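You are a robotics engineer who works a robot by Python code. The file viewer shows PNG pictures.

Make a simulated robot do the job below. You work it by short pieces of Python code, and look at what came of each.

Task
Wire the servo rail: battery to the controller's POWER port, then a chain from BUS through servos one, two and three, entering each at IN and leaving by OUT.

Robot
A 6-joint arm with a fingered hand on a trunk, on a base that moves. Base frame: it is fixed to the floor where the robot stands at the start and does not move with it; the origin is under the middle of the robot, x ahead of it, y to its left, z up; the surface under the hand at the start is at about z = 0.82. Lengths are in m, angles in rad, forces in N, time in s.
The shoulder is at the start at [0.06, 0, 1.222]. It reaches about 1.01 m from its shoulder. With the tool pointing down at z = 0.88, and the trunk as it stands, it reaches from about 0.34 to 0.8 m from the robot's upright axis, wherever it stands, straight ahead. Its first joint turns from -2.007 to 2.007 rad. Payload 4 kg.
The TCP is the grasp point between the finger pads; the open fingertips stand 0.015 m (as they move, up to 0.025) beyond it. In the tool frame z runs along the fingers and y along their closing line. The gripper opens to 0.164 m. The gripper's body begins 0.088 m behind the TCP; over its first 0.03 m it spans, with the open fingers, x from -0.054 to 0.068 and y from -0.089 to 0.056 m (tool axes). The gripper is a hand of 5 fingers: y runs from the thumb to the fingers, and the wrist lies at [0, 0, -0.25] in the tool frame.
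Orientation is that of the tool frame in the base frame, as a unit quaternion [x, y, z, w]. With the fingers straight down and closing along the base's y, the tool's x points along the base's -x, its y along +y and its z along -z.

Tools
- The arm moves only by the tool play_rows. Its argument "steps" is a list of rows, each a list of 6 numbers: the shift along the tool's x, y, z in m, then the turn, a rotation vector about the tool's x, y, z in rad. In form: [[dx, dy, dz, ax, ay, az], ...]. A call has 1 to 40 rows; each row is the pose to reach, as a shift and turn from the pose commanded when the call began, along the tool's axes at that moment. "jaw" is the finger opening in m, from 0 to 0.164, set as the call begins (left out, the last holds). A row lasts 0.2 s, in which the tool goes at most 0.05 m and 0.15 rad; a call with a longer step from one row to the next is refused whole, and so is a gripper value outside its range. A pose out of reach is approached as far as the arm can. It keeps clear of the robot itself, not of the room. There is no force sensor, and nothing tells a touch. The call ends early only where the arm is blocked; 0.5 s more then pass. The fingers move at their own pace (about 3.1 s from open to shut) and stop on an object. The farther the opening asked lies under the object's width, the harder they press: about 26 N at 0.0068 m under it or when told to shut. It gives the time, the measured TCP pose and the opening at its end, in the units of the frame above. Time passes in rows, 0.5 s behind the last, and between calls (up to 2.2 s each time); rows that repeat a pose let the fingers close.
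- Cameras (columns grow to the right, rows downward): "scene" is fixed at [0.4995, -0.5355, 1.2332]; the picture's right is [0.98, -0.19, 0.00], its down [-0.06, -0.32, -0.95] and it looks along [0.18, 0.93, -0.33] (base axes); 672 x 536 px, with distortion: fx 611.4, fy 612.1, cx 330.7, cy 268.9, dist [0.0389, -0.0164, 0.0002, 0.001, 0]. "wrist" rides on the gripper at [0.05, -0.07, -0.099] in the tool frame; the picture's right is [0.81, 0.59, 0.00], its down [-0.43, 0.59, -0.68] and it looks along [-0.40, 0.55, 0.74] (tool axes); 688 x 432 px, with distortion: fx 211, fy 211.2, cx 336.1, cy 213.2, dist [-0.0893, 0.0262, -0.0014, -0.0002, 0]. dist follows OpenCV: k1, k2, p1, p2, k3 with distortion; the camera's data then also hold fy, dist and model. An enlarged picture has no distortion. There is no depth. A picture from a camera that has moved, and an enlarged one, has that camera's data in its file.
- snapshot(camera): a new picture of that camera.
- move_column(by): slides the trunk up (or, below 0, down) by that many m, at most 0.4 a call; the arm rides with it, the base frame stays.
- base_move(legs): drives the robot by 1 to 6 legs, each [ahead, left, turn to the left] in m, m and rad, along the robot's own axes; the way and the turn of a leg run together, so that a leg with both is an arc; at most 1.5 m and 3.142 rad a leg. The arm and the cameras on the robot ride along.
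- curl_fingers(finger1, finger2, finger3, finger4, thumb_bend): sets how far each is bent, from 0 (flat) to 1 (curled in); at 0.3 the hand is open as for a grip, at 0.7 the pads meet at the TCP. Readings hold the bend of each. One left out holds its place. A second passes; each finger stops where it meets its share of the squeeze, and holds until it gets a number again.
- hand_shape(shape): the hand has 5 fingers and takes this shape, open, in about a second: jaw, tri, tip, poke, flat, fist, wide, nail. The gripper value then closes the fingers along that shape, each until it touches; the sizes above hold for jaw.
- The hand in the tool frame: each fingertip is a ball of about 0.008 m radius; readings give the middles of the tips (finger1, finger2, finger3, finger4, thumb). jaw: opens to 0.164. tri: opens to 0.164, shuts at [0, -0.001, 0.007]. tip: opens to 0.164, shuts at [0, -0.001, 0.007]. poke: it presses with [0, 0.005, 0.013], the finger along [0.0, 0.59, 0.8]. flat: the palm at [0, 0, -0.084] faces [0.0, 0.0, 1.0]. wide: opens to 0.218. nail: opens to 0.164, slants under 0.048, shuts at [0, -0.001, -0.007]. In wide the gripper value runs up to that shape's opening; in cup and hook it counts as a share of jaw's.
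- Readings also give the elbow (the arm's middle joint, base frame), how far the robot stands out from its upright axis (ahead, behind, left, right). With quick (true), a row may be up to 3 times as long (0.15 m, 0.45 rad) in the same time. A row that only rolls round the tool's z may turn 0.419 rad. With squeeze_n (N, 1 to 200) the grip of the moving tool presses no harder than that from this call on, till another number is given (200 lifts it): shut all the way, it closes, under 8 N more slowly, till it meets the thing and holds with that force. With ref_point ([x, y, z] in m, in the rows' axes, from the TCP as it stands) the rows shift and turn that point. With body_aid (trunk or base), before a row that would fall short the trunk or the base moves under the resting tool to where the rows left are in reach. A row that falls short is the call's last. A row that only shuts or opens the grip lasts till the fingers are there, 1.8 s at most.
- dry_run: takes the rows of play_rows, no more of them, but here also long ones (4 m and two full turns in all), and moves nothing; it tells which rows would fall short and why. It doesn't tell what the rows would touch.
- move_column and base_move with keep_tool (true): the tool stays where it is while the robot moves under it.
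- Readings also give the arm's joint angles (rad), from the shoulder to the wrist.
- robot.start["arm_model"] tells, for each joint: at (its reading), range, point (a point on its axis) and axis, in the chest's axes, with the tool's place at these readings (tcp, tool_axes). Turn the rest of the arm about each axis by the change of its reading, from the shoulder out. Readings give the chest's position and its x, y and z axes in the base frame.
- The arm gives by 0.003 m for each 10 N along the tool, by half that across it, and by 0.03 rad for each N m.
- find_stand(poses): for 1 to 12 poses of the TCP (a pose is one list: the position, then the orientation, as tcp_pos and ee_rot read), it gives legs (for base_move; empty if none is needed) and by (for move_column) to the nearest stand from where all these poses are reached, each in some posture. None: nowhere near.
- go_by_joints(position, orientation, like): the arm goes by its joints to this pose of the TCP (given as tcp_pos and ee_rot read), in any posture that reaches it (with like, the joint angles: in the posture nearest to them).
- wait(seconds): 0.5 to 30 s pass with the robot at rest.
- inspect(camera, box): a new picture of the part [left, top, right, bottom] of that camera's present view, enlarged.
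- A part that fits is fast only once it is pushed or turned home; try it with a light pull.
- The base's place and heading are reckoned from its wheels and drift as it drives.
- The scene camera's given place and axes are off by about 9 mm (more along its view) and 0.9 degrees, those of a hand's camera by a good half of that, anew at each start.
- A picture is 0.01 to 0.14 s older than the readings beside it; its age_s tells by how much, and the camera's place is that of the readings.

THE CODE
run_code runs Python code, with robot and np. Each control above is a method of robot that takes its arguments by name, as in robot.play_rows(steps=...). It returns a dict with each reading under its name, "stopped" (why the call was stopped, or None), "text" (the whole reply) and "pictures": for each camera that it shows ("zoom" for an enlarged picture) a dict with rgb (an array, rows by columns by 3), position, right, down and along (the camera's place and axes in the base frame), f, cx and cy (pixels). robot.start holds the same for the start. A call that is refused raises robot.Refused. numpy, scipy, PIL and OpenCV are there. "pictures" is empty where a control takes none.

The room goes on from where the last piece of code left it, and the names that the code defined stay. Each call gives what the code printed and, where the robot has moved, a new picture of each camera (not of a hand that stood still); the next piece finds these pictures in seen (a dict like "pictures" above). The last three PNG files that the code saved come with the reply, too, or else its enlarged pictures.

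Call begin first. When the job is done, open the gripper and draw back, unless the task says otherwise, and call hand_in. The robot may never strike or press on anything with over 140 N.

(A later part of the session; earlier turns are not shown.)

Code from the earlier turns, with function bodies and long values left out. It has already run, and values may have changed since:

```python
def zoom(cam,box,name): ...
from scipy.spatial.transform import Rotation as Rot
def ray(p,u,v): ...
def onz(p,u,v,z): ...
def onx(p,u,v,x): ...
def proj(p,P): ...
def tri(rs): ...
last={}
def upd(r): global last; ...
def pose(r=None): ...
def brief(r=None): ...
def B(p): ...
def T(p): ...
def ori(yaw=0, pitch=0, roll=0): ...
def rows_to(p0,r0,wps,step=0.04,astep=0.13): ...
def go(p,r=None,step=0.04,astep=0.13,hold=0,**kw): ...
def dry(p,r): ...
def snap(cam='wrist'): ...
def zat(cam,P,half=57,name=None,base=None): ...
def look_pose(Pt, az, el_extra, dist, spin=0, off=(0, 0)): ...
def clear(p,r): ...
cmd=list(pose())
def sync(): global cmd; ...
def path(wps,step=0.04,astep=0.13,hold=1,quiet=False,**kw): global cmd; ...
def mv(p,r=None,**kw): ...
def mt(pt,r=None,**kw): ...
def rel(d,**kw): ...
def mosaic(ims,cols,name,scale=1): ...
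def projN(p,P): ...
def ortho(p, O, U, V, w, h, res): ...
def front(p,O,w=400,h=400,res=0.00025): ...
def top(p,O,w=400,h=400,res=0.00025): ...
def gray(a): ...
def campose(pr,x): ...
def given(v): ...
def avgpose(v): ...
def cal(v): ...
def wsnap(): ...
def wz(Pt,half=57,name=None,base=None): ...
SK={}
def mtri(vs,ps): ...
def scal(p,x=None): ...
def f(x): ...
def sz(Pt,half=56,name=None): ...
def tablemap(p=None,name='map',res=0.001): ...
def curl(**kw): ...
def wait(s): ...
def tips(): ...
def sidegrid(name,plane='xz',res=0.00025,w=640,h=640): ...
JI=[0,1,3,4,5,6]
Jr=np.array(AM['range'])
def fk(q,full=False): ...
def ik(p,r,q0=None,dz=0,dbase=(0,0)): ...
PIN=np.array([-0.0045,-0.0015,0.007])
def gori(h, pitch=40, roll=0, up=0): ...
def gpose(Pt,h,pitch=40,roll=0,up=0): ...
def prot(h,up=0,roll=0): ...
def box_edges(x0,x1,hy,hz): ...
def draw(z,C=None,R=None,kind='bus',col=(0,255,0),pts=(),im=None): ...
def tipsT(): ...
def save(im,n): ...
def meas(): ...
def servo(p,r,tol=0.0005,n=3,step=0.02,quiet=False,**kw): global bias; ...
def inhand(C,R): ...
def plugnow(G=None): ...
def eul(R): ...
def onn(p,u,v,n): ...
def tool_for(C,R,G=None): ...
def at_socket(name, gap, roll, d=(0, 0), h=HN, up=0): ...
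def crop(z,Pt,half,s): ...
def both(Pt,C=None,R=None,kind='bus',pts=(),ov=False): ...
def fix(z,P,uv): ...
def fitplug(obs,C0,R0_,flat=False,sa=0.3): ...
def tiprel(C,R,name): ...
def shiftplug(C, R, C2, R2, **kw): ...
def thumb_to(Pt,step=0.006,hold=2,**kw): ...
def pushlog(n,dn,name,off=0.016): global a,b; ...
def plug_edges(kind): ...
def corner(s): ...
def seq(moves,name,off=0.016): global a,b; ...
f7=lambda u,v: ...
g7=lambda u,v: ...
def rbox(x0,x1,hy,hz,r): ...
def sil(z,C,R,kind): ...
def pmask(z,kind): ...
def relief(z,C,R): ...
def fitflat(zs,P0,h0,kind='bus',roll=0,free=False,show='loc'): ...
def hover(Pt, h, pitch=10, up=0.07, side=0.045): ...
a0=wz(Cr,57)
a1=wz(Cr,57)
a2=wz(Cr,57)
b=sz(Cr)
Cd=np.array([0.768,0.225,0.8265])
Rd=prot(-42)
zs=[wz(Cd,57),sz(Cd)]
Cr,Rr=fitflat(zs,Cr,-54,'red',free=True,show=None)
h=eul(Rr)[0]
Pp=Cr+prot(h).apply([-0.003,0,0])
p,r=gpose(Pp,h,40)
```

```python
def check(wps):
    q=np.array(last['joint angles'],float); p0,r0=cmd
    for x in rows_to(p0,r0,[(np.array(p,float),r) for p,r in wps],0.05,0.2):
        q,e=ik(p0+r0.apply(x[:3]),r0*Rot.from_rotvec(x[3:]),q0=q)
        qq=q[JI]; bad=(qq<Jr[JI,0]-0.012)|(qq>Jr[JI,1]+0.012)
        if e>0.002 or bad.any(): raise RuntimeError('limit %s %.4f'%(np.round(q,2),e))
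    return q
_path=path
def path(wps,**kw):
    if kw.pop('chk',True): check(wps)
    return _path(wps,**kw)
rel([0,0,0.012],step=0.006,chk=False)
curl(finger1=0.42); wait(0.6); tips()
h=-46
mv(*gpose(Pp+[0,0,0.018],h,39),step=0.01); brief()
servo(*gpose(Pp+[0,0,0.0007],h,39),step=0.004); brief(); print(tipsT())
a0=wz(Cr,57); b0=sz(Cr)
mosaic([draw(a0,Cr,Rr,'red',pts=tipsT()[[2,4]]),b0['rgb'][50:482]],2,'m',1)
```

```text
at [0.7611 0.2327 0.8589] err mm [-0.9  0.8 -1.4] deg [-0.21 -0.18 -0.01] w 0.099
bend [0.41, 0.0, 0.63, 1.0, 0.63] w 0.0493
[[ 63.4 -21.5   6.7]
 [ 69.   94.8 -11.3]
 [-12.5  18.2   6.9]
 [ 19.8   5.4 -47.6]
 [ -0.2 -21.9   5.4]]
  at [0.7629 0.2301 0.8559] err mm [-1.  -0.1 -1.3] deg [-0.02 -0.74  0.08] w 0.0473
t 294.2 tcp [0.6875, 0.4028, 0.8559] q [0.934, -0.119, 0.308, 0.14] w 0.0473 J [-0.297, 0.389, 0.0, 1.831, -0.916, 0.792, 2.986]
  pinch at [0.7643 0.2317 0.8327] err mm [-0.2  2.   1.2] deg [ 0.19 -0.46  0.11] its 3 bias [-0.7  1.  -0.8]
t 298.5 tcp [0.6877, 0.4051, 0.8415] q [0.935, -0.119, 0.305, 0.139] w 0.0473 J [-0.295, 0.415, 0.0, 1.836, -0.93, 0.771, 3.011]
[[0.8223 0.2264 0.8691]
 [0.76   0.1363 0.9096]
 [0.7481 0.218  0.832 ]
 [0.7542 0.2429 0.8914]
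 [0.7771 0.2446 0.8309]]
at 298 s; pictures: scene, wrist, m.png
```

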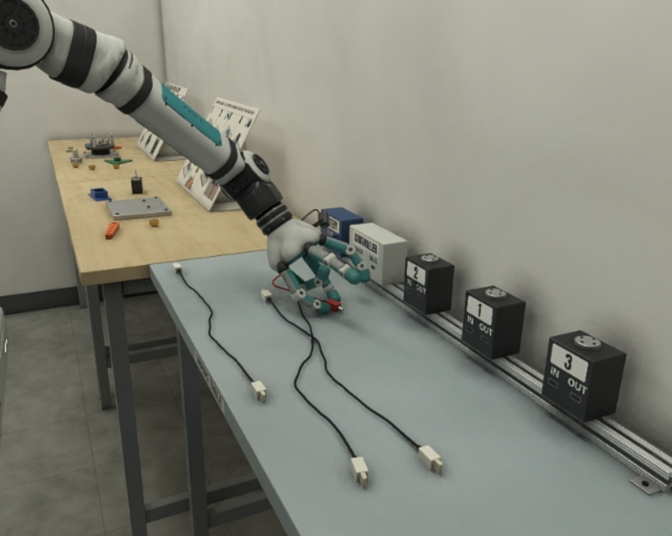

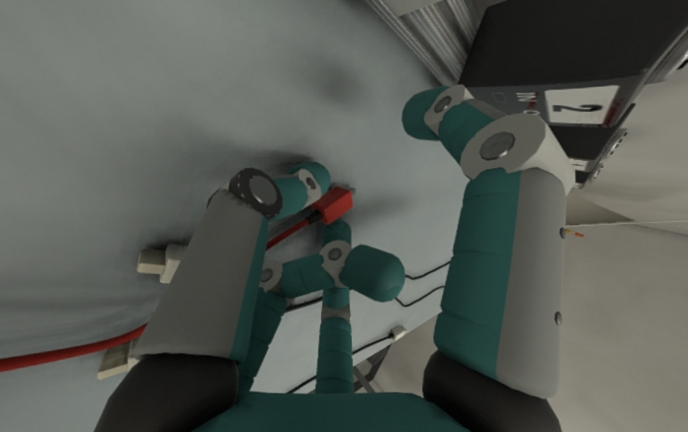

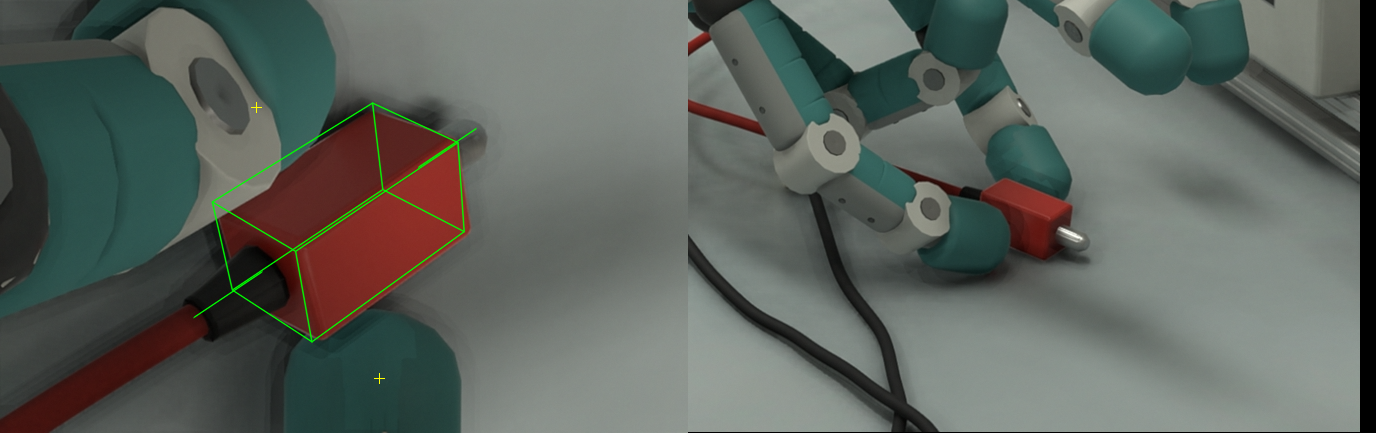

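```python
bias=[B([-0.0007,0.001,-0.0008]),Rot.identity()]
Pq=Pp+prot(-50).apply([0.001,0,0.0003])
servo(*gpose(Pq,-42,38.5),step=0.004,n=2,chk=False); brief()
curl(thumb_bend=0.685,finger3=0.69); tips()
a0=wz(Cr,57)
rel([0,0,0.03],step=0.008,hold=1,chk=False); tips()
mv(*gpose([0.755,0.28,0.885],0,40),step=0.015,astep=0.08,hold=2); tips()
a1=wz(T(cmd[0]),57)
curl(finger1=0.0); wait(1); tips()
Pn=T(pose()[0]+pose()[1].apply(PIN))+[0.008,0,-0.004]
a,b=both(Pn); mosaic([a0['rgb'],a1['rgb']],2,'m',0.8)
```

```text
pinch at [0.7659 0.2281 0.831 ] err mm [ 0.8 -0.8 -0.1] deg [-0.07 -0.4  -0.1 ] its 2 bias [-1.5  1.6 -1.1]
t 300.7 tcp [0.6901, 0.4016, 0.8391] q [0.939, -0.087, 0.306, 0.129] w 0.0472 J [-0.278, 0.398, 0.0, 1.862, -0.941, 0.716, 2.957]
bend [0.42, 0.0, 0.68, 1.0, 0.64] w 0.0472
[[ 61.5 -20.3   7.3]
 [ 69.   94.8 -11.3]
 [ -7.8   7.2   8.4]
 [ 19.8   5.4 -47.6]
 [  0.3 -18.    3.9]]
  at [0.7647 0.228  0.8693] err mm [-1.3  0.3 -1.3] deg [-0.3  -0.97 -0.31] w 0.0475
bend [0.42, 0.0, 0.65, 1.0, 0.67] w 0.0475
[[ 61.5 -20.3   7.3]
 [ 69.   94.8 -11.3]
 [-14.2   6.8  10.6]
 [ 19.8   5.4 -47.6]
 [ -0.1 -13.1   6.3]]
  at [0.754  0.2819 0.8919] err mm [-0.2  1.9 -1.5] deg [-0.52 -1.06 -0.4 ] w 0.0475
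bend [0.42, 0.0, 0.65, 1.0, 0.67] w 0.0475
[[ 61.5 -20.3   7.3]
 [ 69.   94.8 -11.3]
 [-13.9   7.3  10.1]
 [ 19.8   5.4 -47.6]
 [ -0.1 -13.1   6.3]]
bend [0.09, 0.0, 0.66, 1.0, 0.7] w 0.0987
[[110.5 -36.3  -9.7]
 [ 69.   94.8 -11.3]
 [-20.7  -2.8   9.2]
 [ 19.8   5.4 -47.6]
 [  0.5 -10.1   8.1]]
at 309 s; pictures: scene, wrist, a.png, b.png, m.png
```

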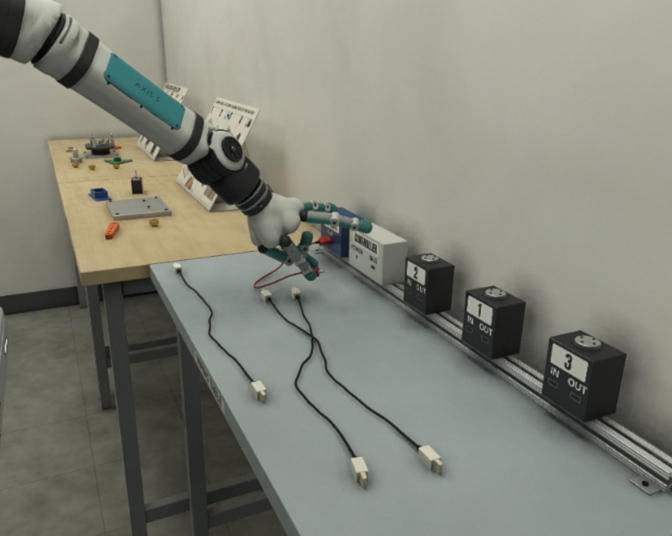

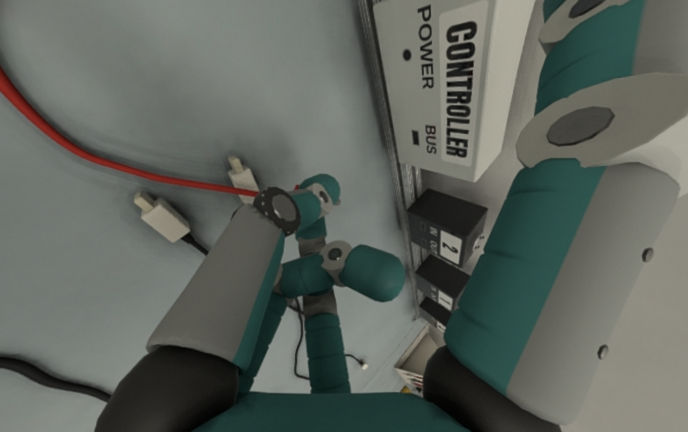

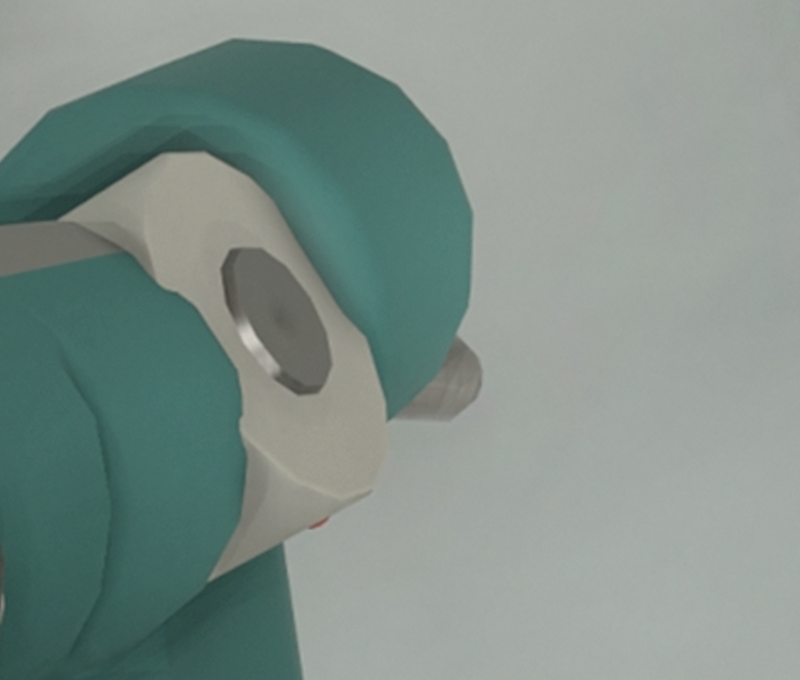

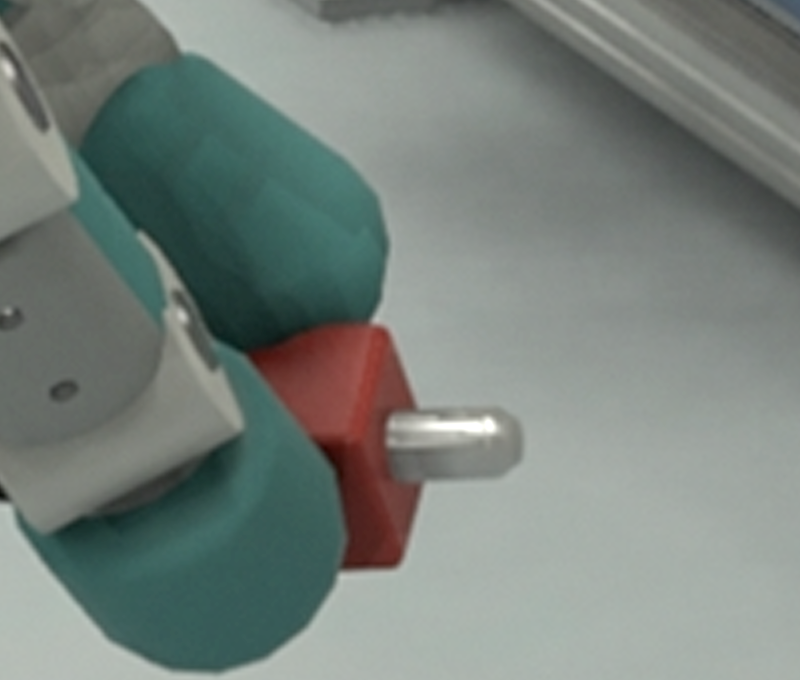

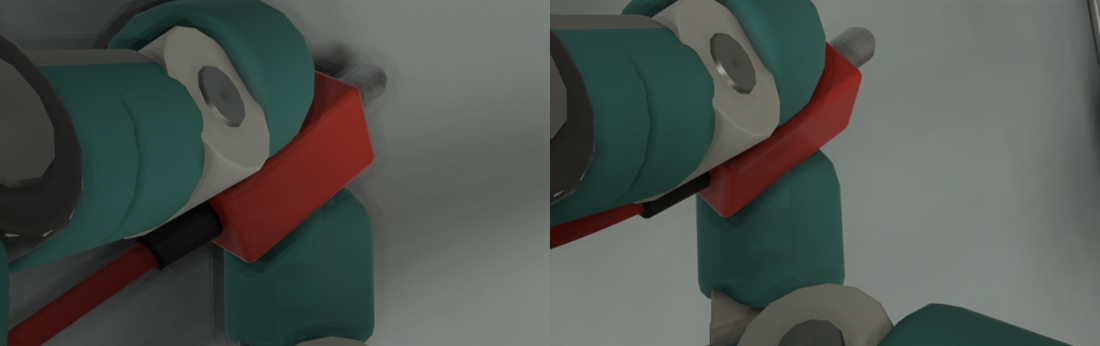

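```python
C,R=fitplug([(a,dict(ball=(440,378))),(b,dict(FTL=(381,324),FTR=(348,441),FBR=(400,568),ball=(487,442),ax=(400,446),eBR=(345,568),eTL=(345,325)))],Pn,prot(-40,0,25))
save(draw(b,C,R,'red'),'b')
GR=inhand(C,R); e=eul(R)
Cd=np.array([0.765,0.27,0.8285]);Rd=prot(-12,e[1],e[2]-12)
p,r=tool_for(Cd,Rd); tt=np.array([T(p+r.apply(x)) for x in last['fingertips']]); print(tt, check([(p,r)]))
```

```text
plug [0.7523 0.286  0.8708] h,up,roll [-41.6  10.3  26.5] rms mm 0.21
[[0.7986 0.3741 0.8975]
 [0.8615 0.2543 0.9222]
 [0.7624 0.2597 0.8319]
 [0.7576 0.2755 0.9002]
 [0.7681 0.2797 0.8403]] [-0.0968  0.2901  0.      1.9559  0.2617  0.307   0.5947]
at 309 s; pictures: b.png
```

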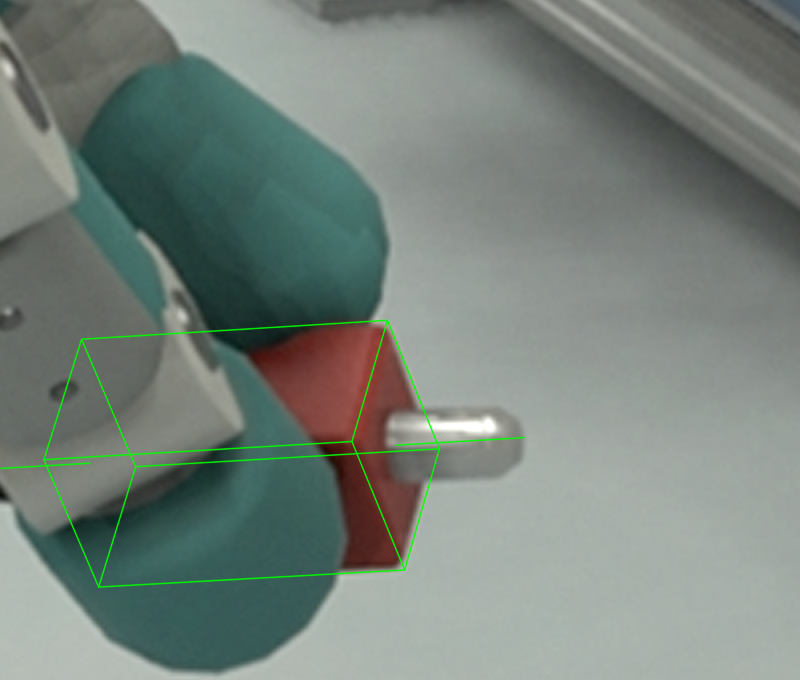

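```python
Cd=np.array([0.746,0.258,0.829])
mv(*tool_for(Cd+[0,0,0.025],Rd),step=0.015,astep=0.08)
mv(*tool_for(Cd,Rd),step=0.006,hold=2)
curl(thumb_bend=0.6,finger3=0.6); tips()
rel([0,0,0.05],step=0.015,hold=0)
mv(*hover(Cd+[0,-0.015,0],-10,36),hold=3)
zs=[wz(Cd,57),sz(Cd)]
Cr,Rr=fitflat(zs,Cd,-20,'red',free=True)
```

```text
at [0.75   0.2596 0.8728] err mm [-0.9  0.2 -2.7] deg [-0.14 -0.68 -0.23] w 0.0999
  at [0.7507 0.2592 0.8488] err mm [-0.2 -0.2 -1.7] deg [-0.22 -0.73 -0.36] w 0.0999
bend [0.08, 0.0, 0.58, 1.0, 0.6] w 0.0969
[[110.5 -36.3  -9.7]
 [ 69.   94.8 -11.3]
 [-16.7  20.6  13.7]
 [ 19.8   5.4 -47.6]
 [ -0.2 -29.6   7.3]]
  at [0.7507 0.2607 0.8975] err mm [-0.2  1.4 -3. ] deg [-0.17 -0.71 -0.51] w 0.0969
  at [0.7091 0.2507 0.9021] err mm [-2.2  1.6 -2.4] deg [-0.11 -1.13 -0.28] w 0.0969
plug [0.7389 0.2537 0.8271] h,up,roll [-52.3   0.3  -2.8] misfit 0.257
at 318 s; pictures: scene, wrist, loc.png
```

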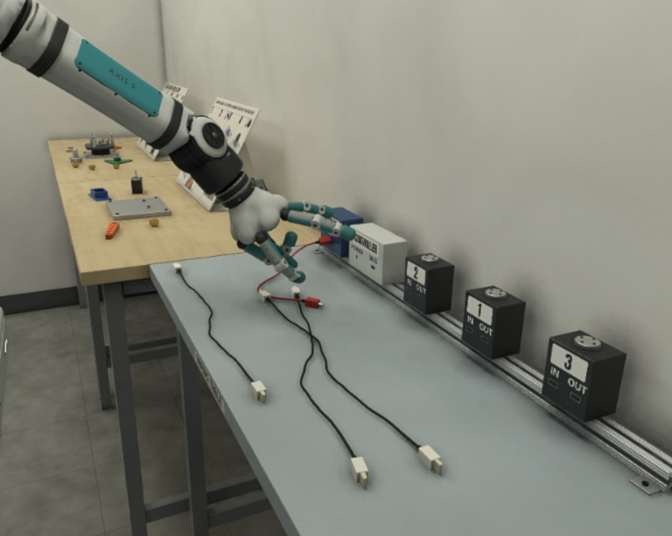

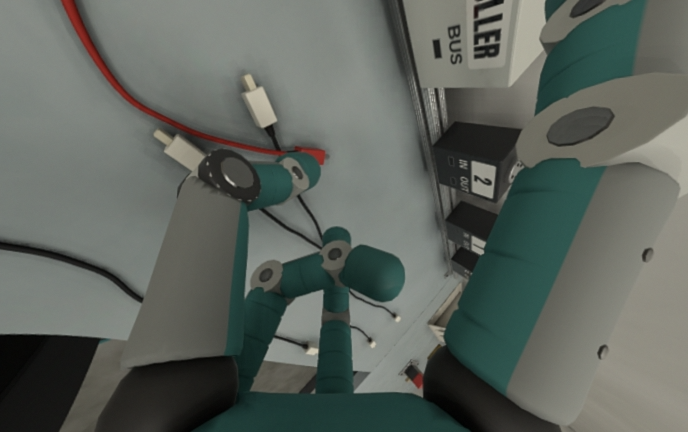

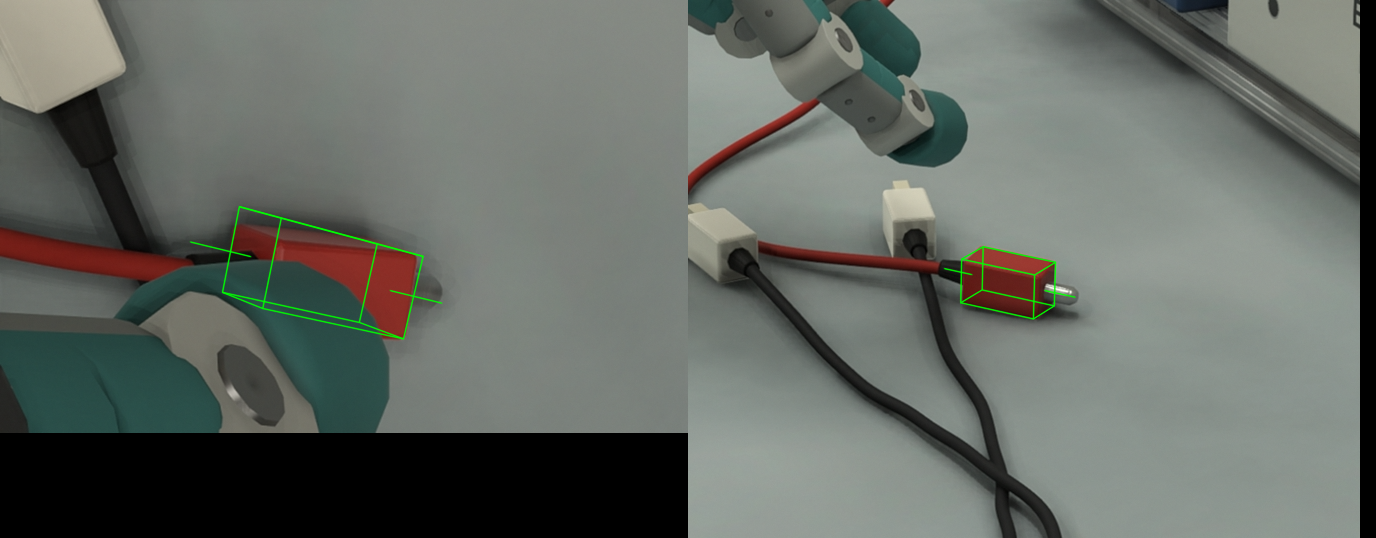

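```python
for h in (-52,-90):
  for dz in [0,-0.1,-0.2]:
    for db in [(0,0),(-0.1,0),(0,0.2),(0,0.35)]:
        q,e=ik(*gpose([0.739,0.254,0.83],h,40),q0=[-0.2,0.4,0,1.8,-0.8,0.8,2.9],dz=dz,dbase=db); print(h,dz,db,np.round(q,2),round(e,4))
```

```text
-52 0 (0, 0) [-0.37  0.43  0.    1.83 -0.91  0.89  3.14] 0.0
-52 0 (-0.1, 0) [-0.31  0.66  0.    1.45 -0.84  0.95  2.96] 0.0
-52 0 (0, 0.2) [ 0.02  0.35  0.    1.96 -1.03  0.62  2.94] 0.0
-52 0 (0, 0.35) [ 0.32  0.4   0.    1.87 -0.98  0.44  2.65] 0.0
-52 -0.1 (0, 0) [-0.37  0.3   0.    1.74 -0.8   1.04  2.94] 0.0
-52 -0.1 (-0.1, 0) [-0.31  0.56  0.    1.36 -0.75  1.09  2.8 ] 0.0
-52 -0.1 (0, 0.2) [ 0.02  0.2   0.    1.87 -0.81  0.76  2.66] 0.0
-52 -0.1 (0, 0.35) [ 0.32  0.27  0.    1.78 -0.69  0.6   2.32] 0.0
-52 -0.2 (0, 0) [-0.37  0.23  0.    1.58 -0.72  1.21  2.76] 0.0
-52 -0.2 (-0.1, 0) [-0.31  0.51  0.    1.18 -0.69  1.26  2.63] 0.0
-52 -0.2 (0, 0.2) [ 0.02  0.13  0.    1.71 -0.67  0.94  2.44] 0.0
-52 -0.2 (0, 0.35) [ 0.32  0.2   0.    1.62 -0.53  0.79  2.12] 0.0
-90 0 (0, 0) [-0.37  0.69  0.    1.4  -0.66  1.39  3.43] 0.0
-90 0 (-0.1, 0) [-0.32  1.01  0.    0.84 -0.66  1.55  3.25] 0.0
-90 0 (0, 0.2) [-0.04  0.58  0.    1.58 -0.78  1.15  3.27] 0.0
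-90 0 (0, 0.35) [ 0.21  0.62  0.    1.53 -0.83  1.01  3.08] 0.0
-90 -0.1 (0, 0) [-0.37  0.59  0.    1.31 -0.64  1.54  3.31] 0.0
-90 -0.1 (-0.1, 0) [-0.32  0.97  0.    0.68 -0.67  1.72  3.12] 0.0
-90 -0.1 (0, 0.2) [-0.04  0.47  0.    1.49 -0.73  1.3   3.12] 0.0
-90 -0.1 (0, 0.35) [ 0.21  0.51  0.    1.44 -0.76  1.15  2.92] 0.0
-90 -0.2 (0, 0) [-0.37  0.55  0.    1.12 -0.65  1.72  3.18] 0.0
-90 -0.2 (-0.1, 0) [-0.32  1.09  0.    0.21 -0.73  1.97  2.89] 0.0076
-90 -0.2 (0, 0.2) [-0.04  0.42  0.    1.32 -0.7   1.47  2.97] 0.0
-90 -0.2 (0, 0.35) [ 0.21  0.46  0.    1.26 -0.71  1.32  2.76] 0.0
at 318 s; pictures: none, as the robot has not moved
```

```python
r=upd(robot.move_column(by=-0.15,keep_tool=True)); sync(); bias=[np.zeros(3),Rot.identity()]
print(last['stands out'],last['chest position'])
def hover(Pt,h,pitch=10,up=0.06,side=-0.02):
    P=np.array([Pt[0],Pt[1],0.826])+prot(h).apply([-0.035,side,up])
    return gpose(P,h,pitch)
mv(*hover(Cr,-50,38),hold=3); brief()
zs=[wz(Cr,57),sz(Cr)]
Cr,Rr=fitflat(zs,Cr,-52,'red',free=True)
def straddle(C,h,pitch=40,back=0.003,z=0.8312,op=0.635):
    Pp=C+prot(h).apply([-back,0,0]); Pp[2]=z
    p,r=gpose(Pp,h-2,pitch); print('J',np.round(check([(p,r)]),2)); print(np.array([T(p+r.apply(x)) for x in last['fingertips']])[:2])
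    curl(thumb_bend=op,finger3=op)
    servo(*gpose(Pp+[0,0,0.018],h-2,pitch),n=2)
    servo(p,r,step=0.004,n=2)
```

```text
[0.706, 0.351, 0.308, 0.317] [0.0487, 0.2106, 0.8014]
  at [0.7007 0.2683 0.8955] err mm [-0.   0.3  1.1] deg [-0.11  0.15  0.11] w 0.0969
t 322.5 tcp [0.6181, 0.4253, 0.8955] q [0.934, -0.15, 0.289, 0.15] w 0.0969 J [-0.408, 0.124, 0.0, 1.676, -0.681, 1.215, 2.742]
plug [0.7387 0.2529 0.8275] h,up,roll [-44.8  -2.4   6.3] misfit 0.046
at 323 s; pictures: scene, wrist, loc.png
```

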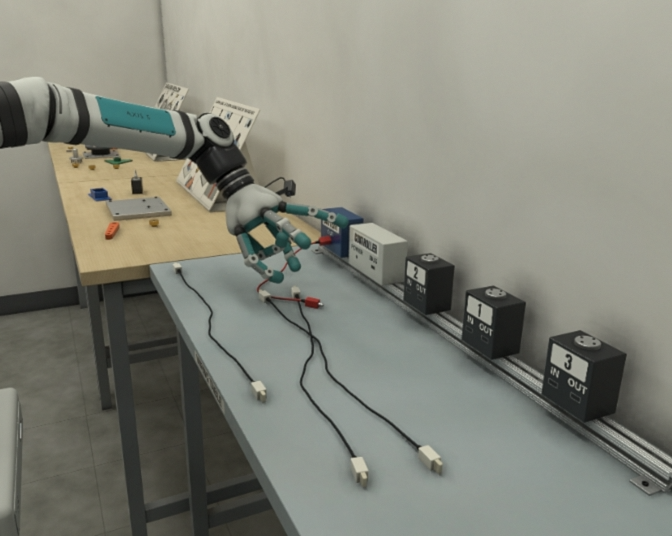

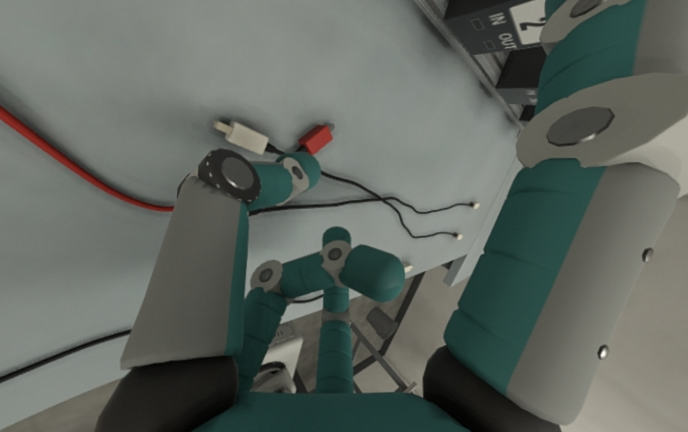

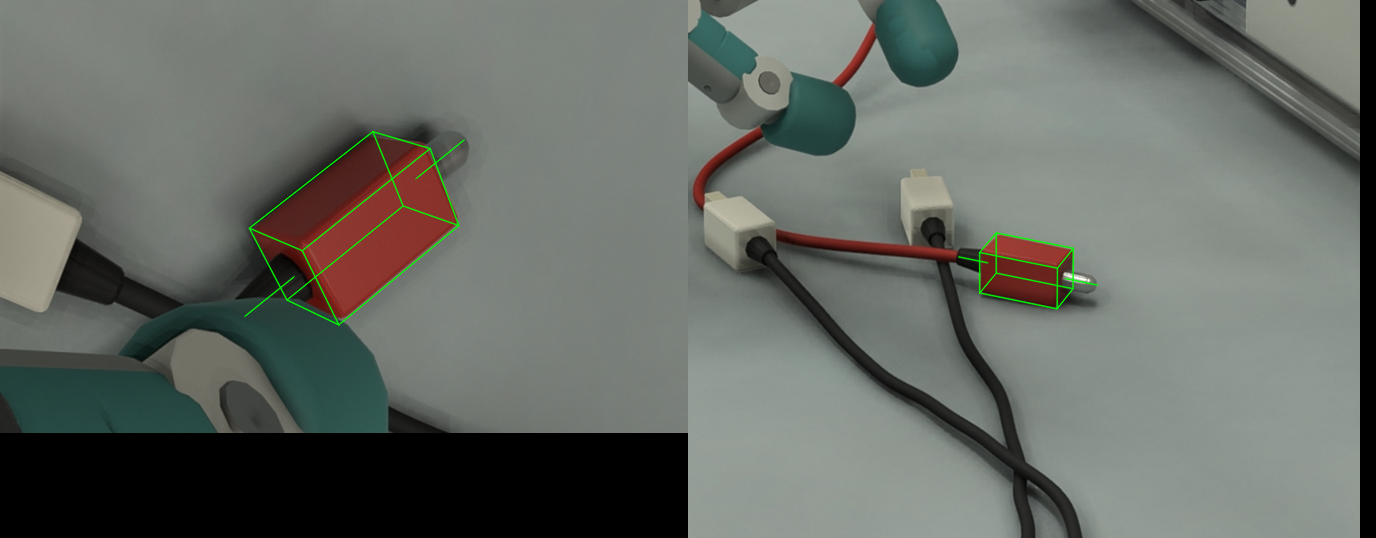

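```python
straddle(Cr,-45,40,back=0.002,op=0.645); tips()
a0=wz(Cr,57)
curl(thumb_bend=0.675,finger3=0.76); tips()
a1=wz(Cr,57)
rel([0,0,0.03],step=0.008,hold=1); tips()
mv(*gpose([0.765,0.30,0.885],-7,40),step=0.015,astep=0.08,hold=2); tips()
Pn=T(pose()[0]+pose()[1].apply(PIN))+[0.008,0,-0.004]
a,b=both(Pn); mosaic([a0['rgb'],a1['rgb']],2,'m',0.8)
```

```text
J [-0.37  0.21  0.    1.72 -0.76  1.05  2.78]
[[0.8317 0.2538 0.9074]
 [0.731  0.1602 0.9093]]
  pinch at [0.7388 0.2541 0.8497] err mm [ 1.5 -0.2  0.5] deg [-0.16  0.31  0.04] its 2 bias [-0.2 -0.9  0.3]
  pinch at [0.7359 0.2542 0.8309] err mm [-1.4 -0.2 -0.3] deg [-0.03 -0.35 -0.09] its 2 bias [ 1.4 -0.3 -0.1]
bend [0.08, 0.0, 0.64, 1.0, 0.64] w 0.0979
[[110.5 -36.3  -9.7]
 [ 69.   94.8 -11.3]
 [-11.5  17.    5.9]
 [ 19.8   5.4 -47.6]
 [ -0.2 -19.3   6.5]]
bend [0.08, 0.0, 0.71, 1.0, 0.67] w 0.0986
[[110.5 -36.3  -9.7]
 [ 69.   94.8 -11.3]
 [ -3.7   7.7   3.6]
 [ 19.8   5.4 -47.6]
 [  0.2 -15.    7.6]]
  at [0.737  0.2547 0.8694] err mm [ 1.7 -0.6 -0.3] deg [-0.24  0.02 -0.15] w 0.0987
bend [0.08, 0.0, 0.71, 1.0, 0.67] w 0.0987
[[110.5 -36.3  -9.7]
 [ 69.   94.8 -11.3]
 [ -4.5   8.5   3.2]
 [ 19.8   5.4 -47.6]
 [ -0.5 -15.    7.1]]
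  at [0.7653 0.3003 0.8943] err mm [1.2 0.2 0.9] deg [-0.27  0.17 -0.25] w 0.0987
bend [0.08, 0.0, 0.71, 1.0, 0.67] w 0.0987
[[110.5 -36.3  -9.7]
 [ 69.   94.8 -11.3]
 [ -3.2   8.5   3.9]
 [ 19.8   5.4 -47.6]
 [ -0.1 -14.6   7.2]]
at 333 s; pictures: scene, wrist, a.png, b.png, m.png
```

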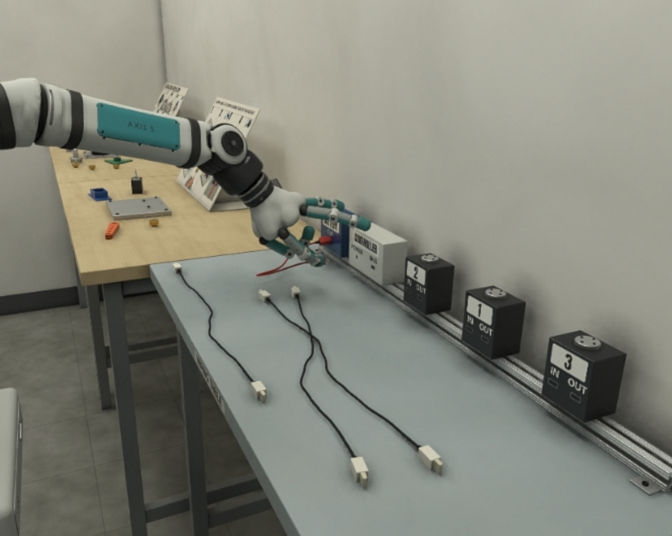

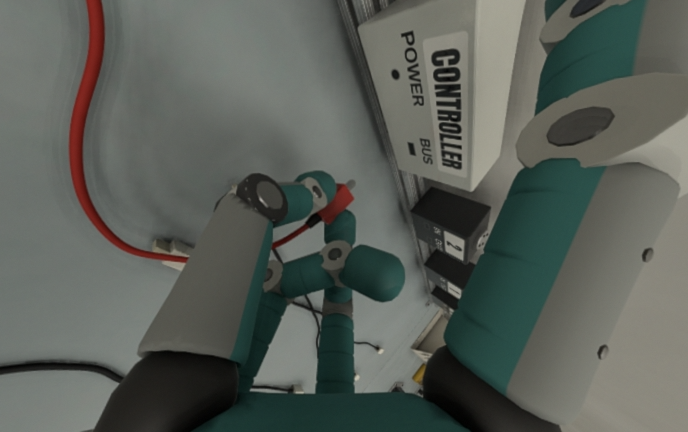

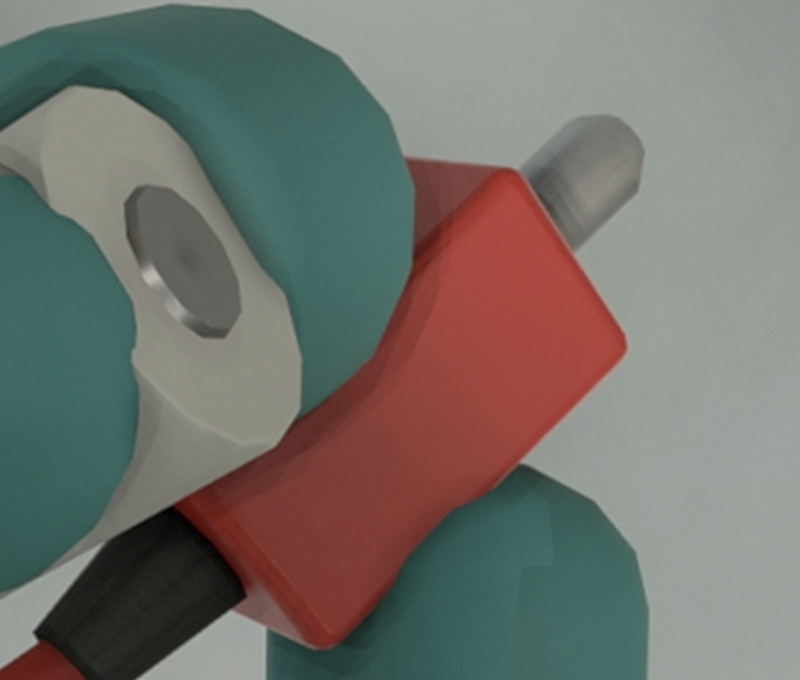

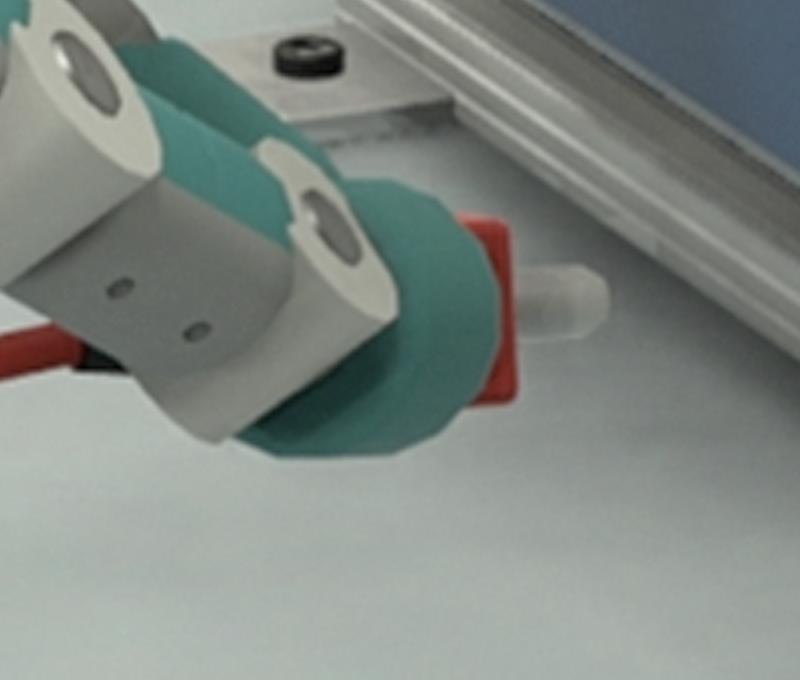

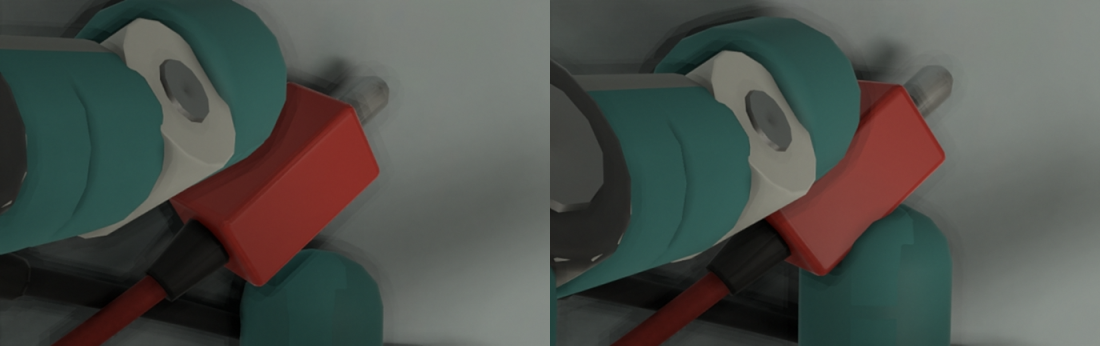

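```python
C,R=fitplug([(a,dict(ball=(598,162),FTL=(514,166),FTR=(630,347),RTR=(325,652),ax=(550,213))),(b,dict(ball=(575,300),FTL=(510,217),FBR=(517,402),ax=(520,304),rel=(78,348)))],Pn,prot(0,0,-12))
GR=inhand(C,R); ro=eul(R)[2]
def near(name,ro,gap=0.006):
    p,r=tool_for(*at_socket(name,-0.005,ro)); print('tips at half depth',np.array([T(p+r.apply(x)) for x in last['fingertips']])[:2].ravel(), np.round(check([(p,r)]),2))
    mv(*tool_for(*at_socket(name,0.035,ro,(0,0.004))),step=0.015,astep=0.08,hold=0)
    servo(*tool_for(*at_socket(name,gap,ro)),step=0.008,n=2); tips()
    return both(SK[name]-[0.016,0,0])
a,b=near('PWR',ro)
```

```text
plug [0.7705 0.3012 0.8835] h,up,roll [ -4.1  -2.1 -11.8] rms mm 0.94
tips at half depth [0.9069 0.398  0.9493 0.9008 0.2607 0.9518] [-0.28  0.29  0.    1.54 -0.36  0.64  1.79]
  at [0.8021 0.3323 0.8822] err mm [ 1.4  1.  -1.4] deg [-0.39  0.15  0.11] w 0.0987
  pinch at [0.8302 0.3312 0.8712] err mm [-0.8 -0.5  0. ] deg [ 0.1  -0.32  0.01] its 2 bias [ 2.  -0.6 -0.8]
bend [0.08, 0.0, 0.71, 1.0, 0.67] w 0.0987
[[110.5 -36.3  -9.7]
 [ 69.   94.8 -11.3]
 [ -3.2   8.5   3.9]
 [ 19.8   5.4 -47.6]
 [ -0.1 -14.6   7.2]]
at 336 s; pictures: scene, wrist, a.png, b.png
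```

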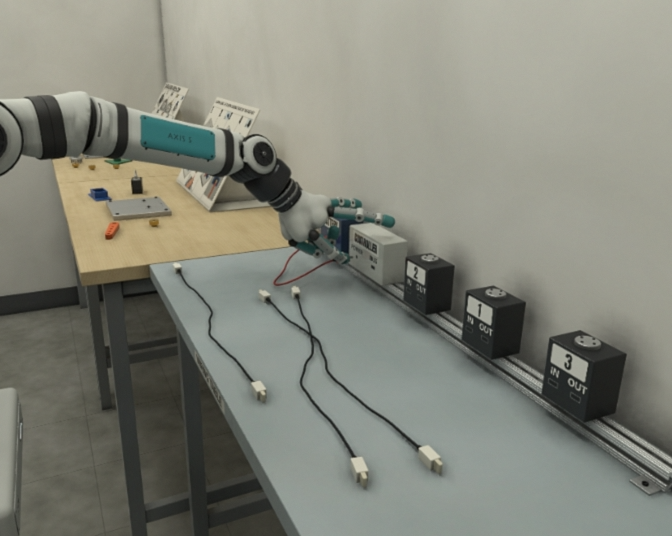

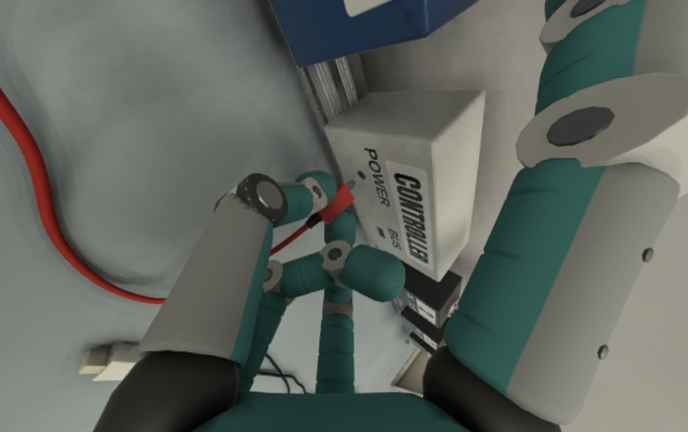

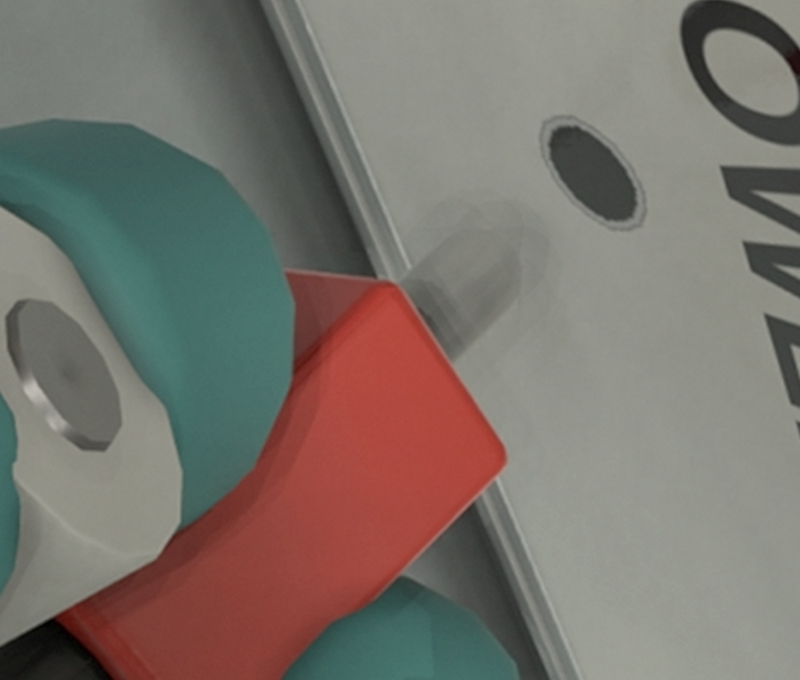

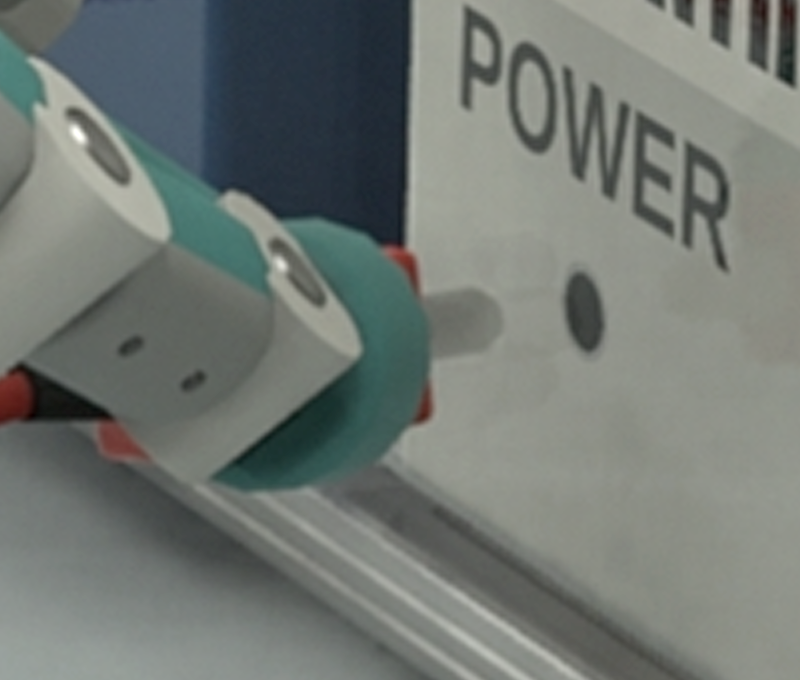

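```python
a2=fix(a,SK['PWR'],(593,172)); b2=fix(b,SK['PWR'],(585,311))
C,R=plugnow()
C,R=fitplug([(a2,dict(ball=(478,275),FTL=(394,279),FTR=(510,460),RTR=(205,765),ax=(430,326))),(b2,dict(ball=(469,321),FTR=(415,249),FBR=(433,418),RBR=(100,458),rel=(30,393)))],C,R); tiprel(C,R,'PWR')
def enter(name,C,R,roll=None,depth=0.005):
    global GR
    C2,R2=at_socket(name,0.002,eul(R)[2] if roll is None else roll)
    shiftplug(C,R,C2,R2,step=0.003,astep=0.04,hold=2,quiet=True); GR=inhand(C2,R2)
    seq([(depth*1000+2,0,0)],name)
enter('PWR',C,R,depth=0.0055); tiprel(*plugnow(),'PWR')
```

```text
shift mm [ 0.1  0.3 -0.1]
  shift mm [-0.2 -0.  -0.3]
plug [0.8336 0.3336 0.8704] h,up,roll [ -0.1  -0.2 -12.7] rms mm 1.17
  tip rel socket (in, left, up) mm [-7.5  0.3  0.5]
0 err [-2.6 -0.  -0.4] tips [ -3.6   6.9   3.8  -0.3 -16.5   8.5]
  tip rel socket (in, left, up) mm [ 3.2  0.6 -0.7]
at 340 s; pictures: scene, wrist, a.png, b.png
```

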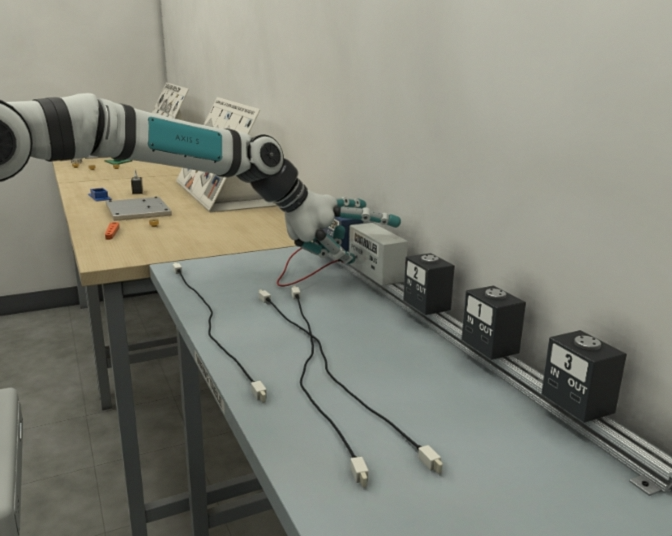

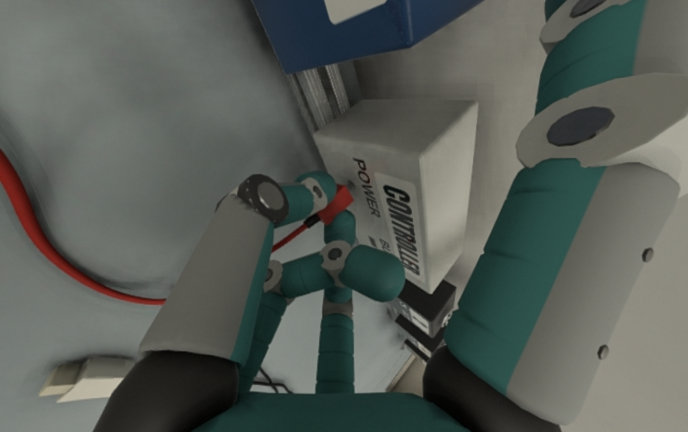

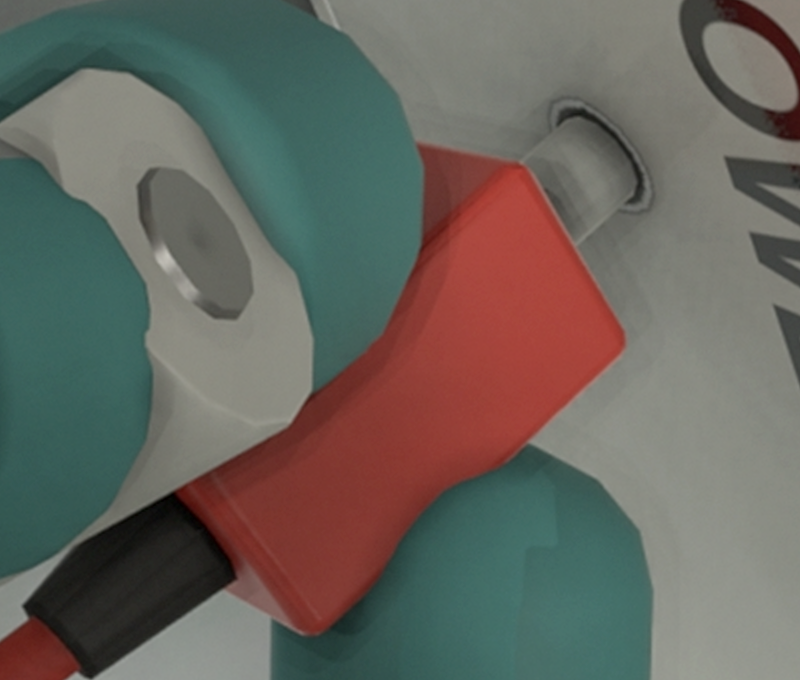

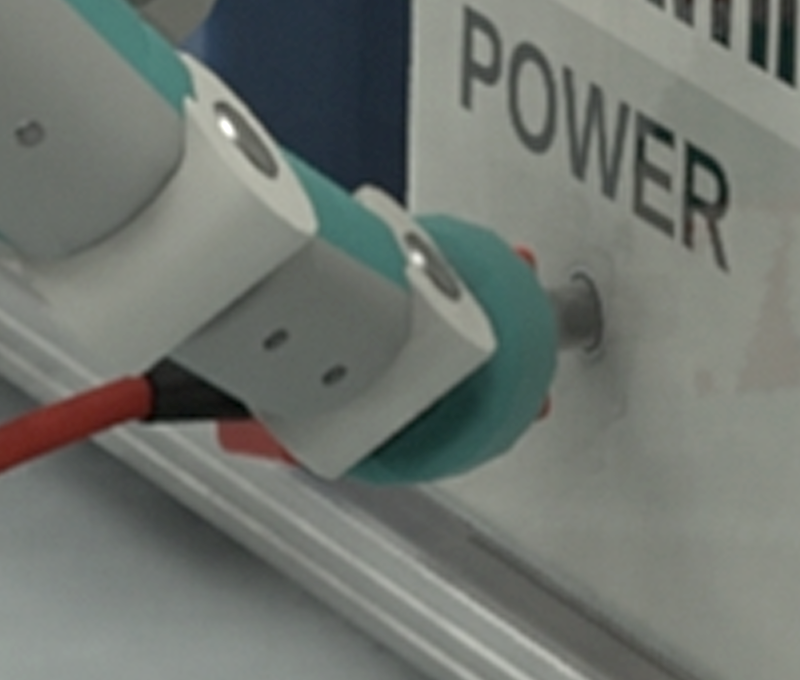

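```python
seq([(2,0,0),(2,0,0)],'PWR')
```

```text
0 err [-1.8  0.   0.1] tips [ -4.1   7.3   3.2   0.3 -15.7   6.8]
1 err [-3.   0.4  1. ] tips [ -4.1   8.1   4.2   0.3 -13.9   6.9]
at 342 s; pictures: scene, wrist, m.png
```

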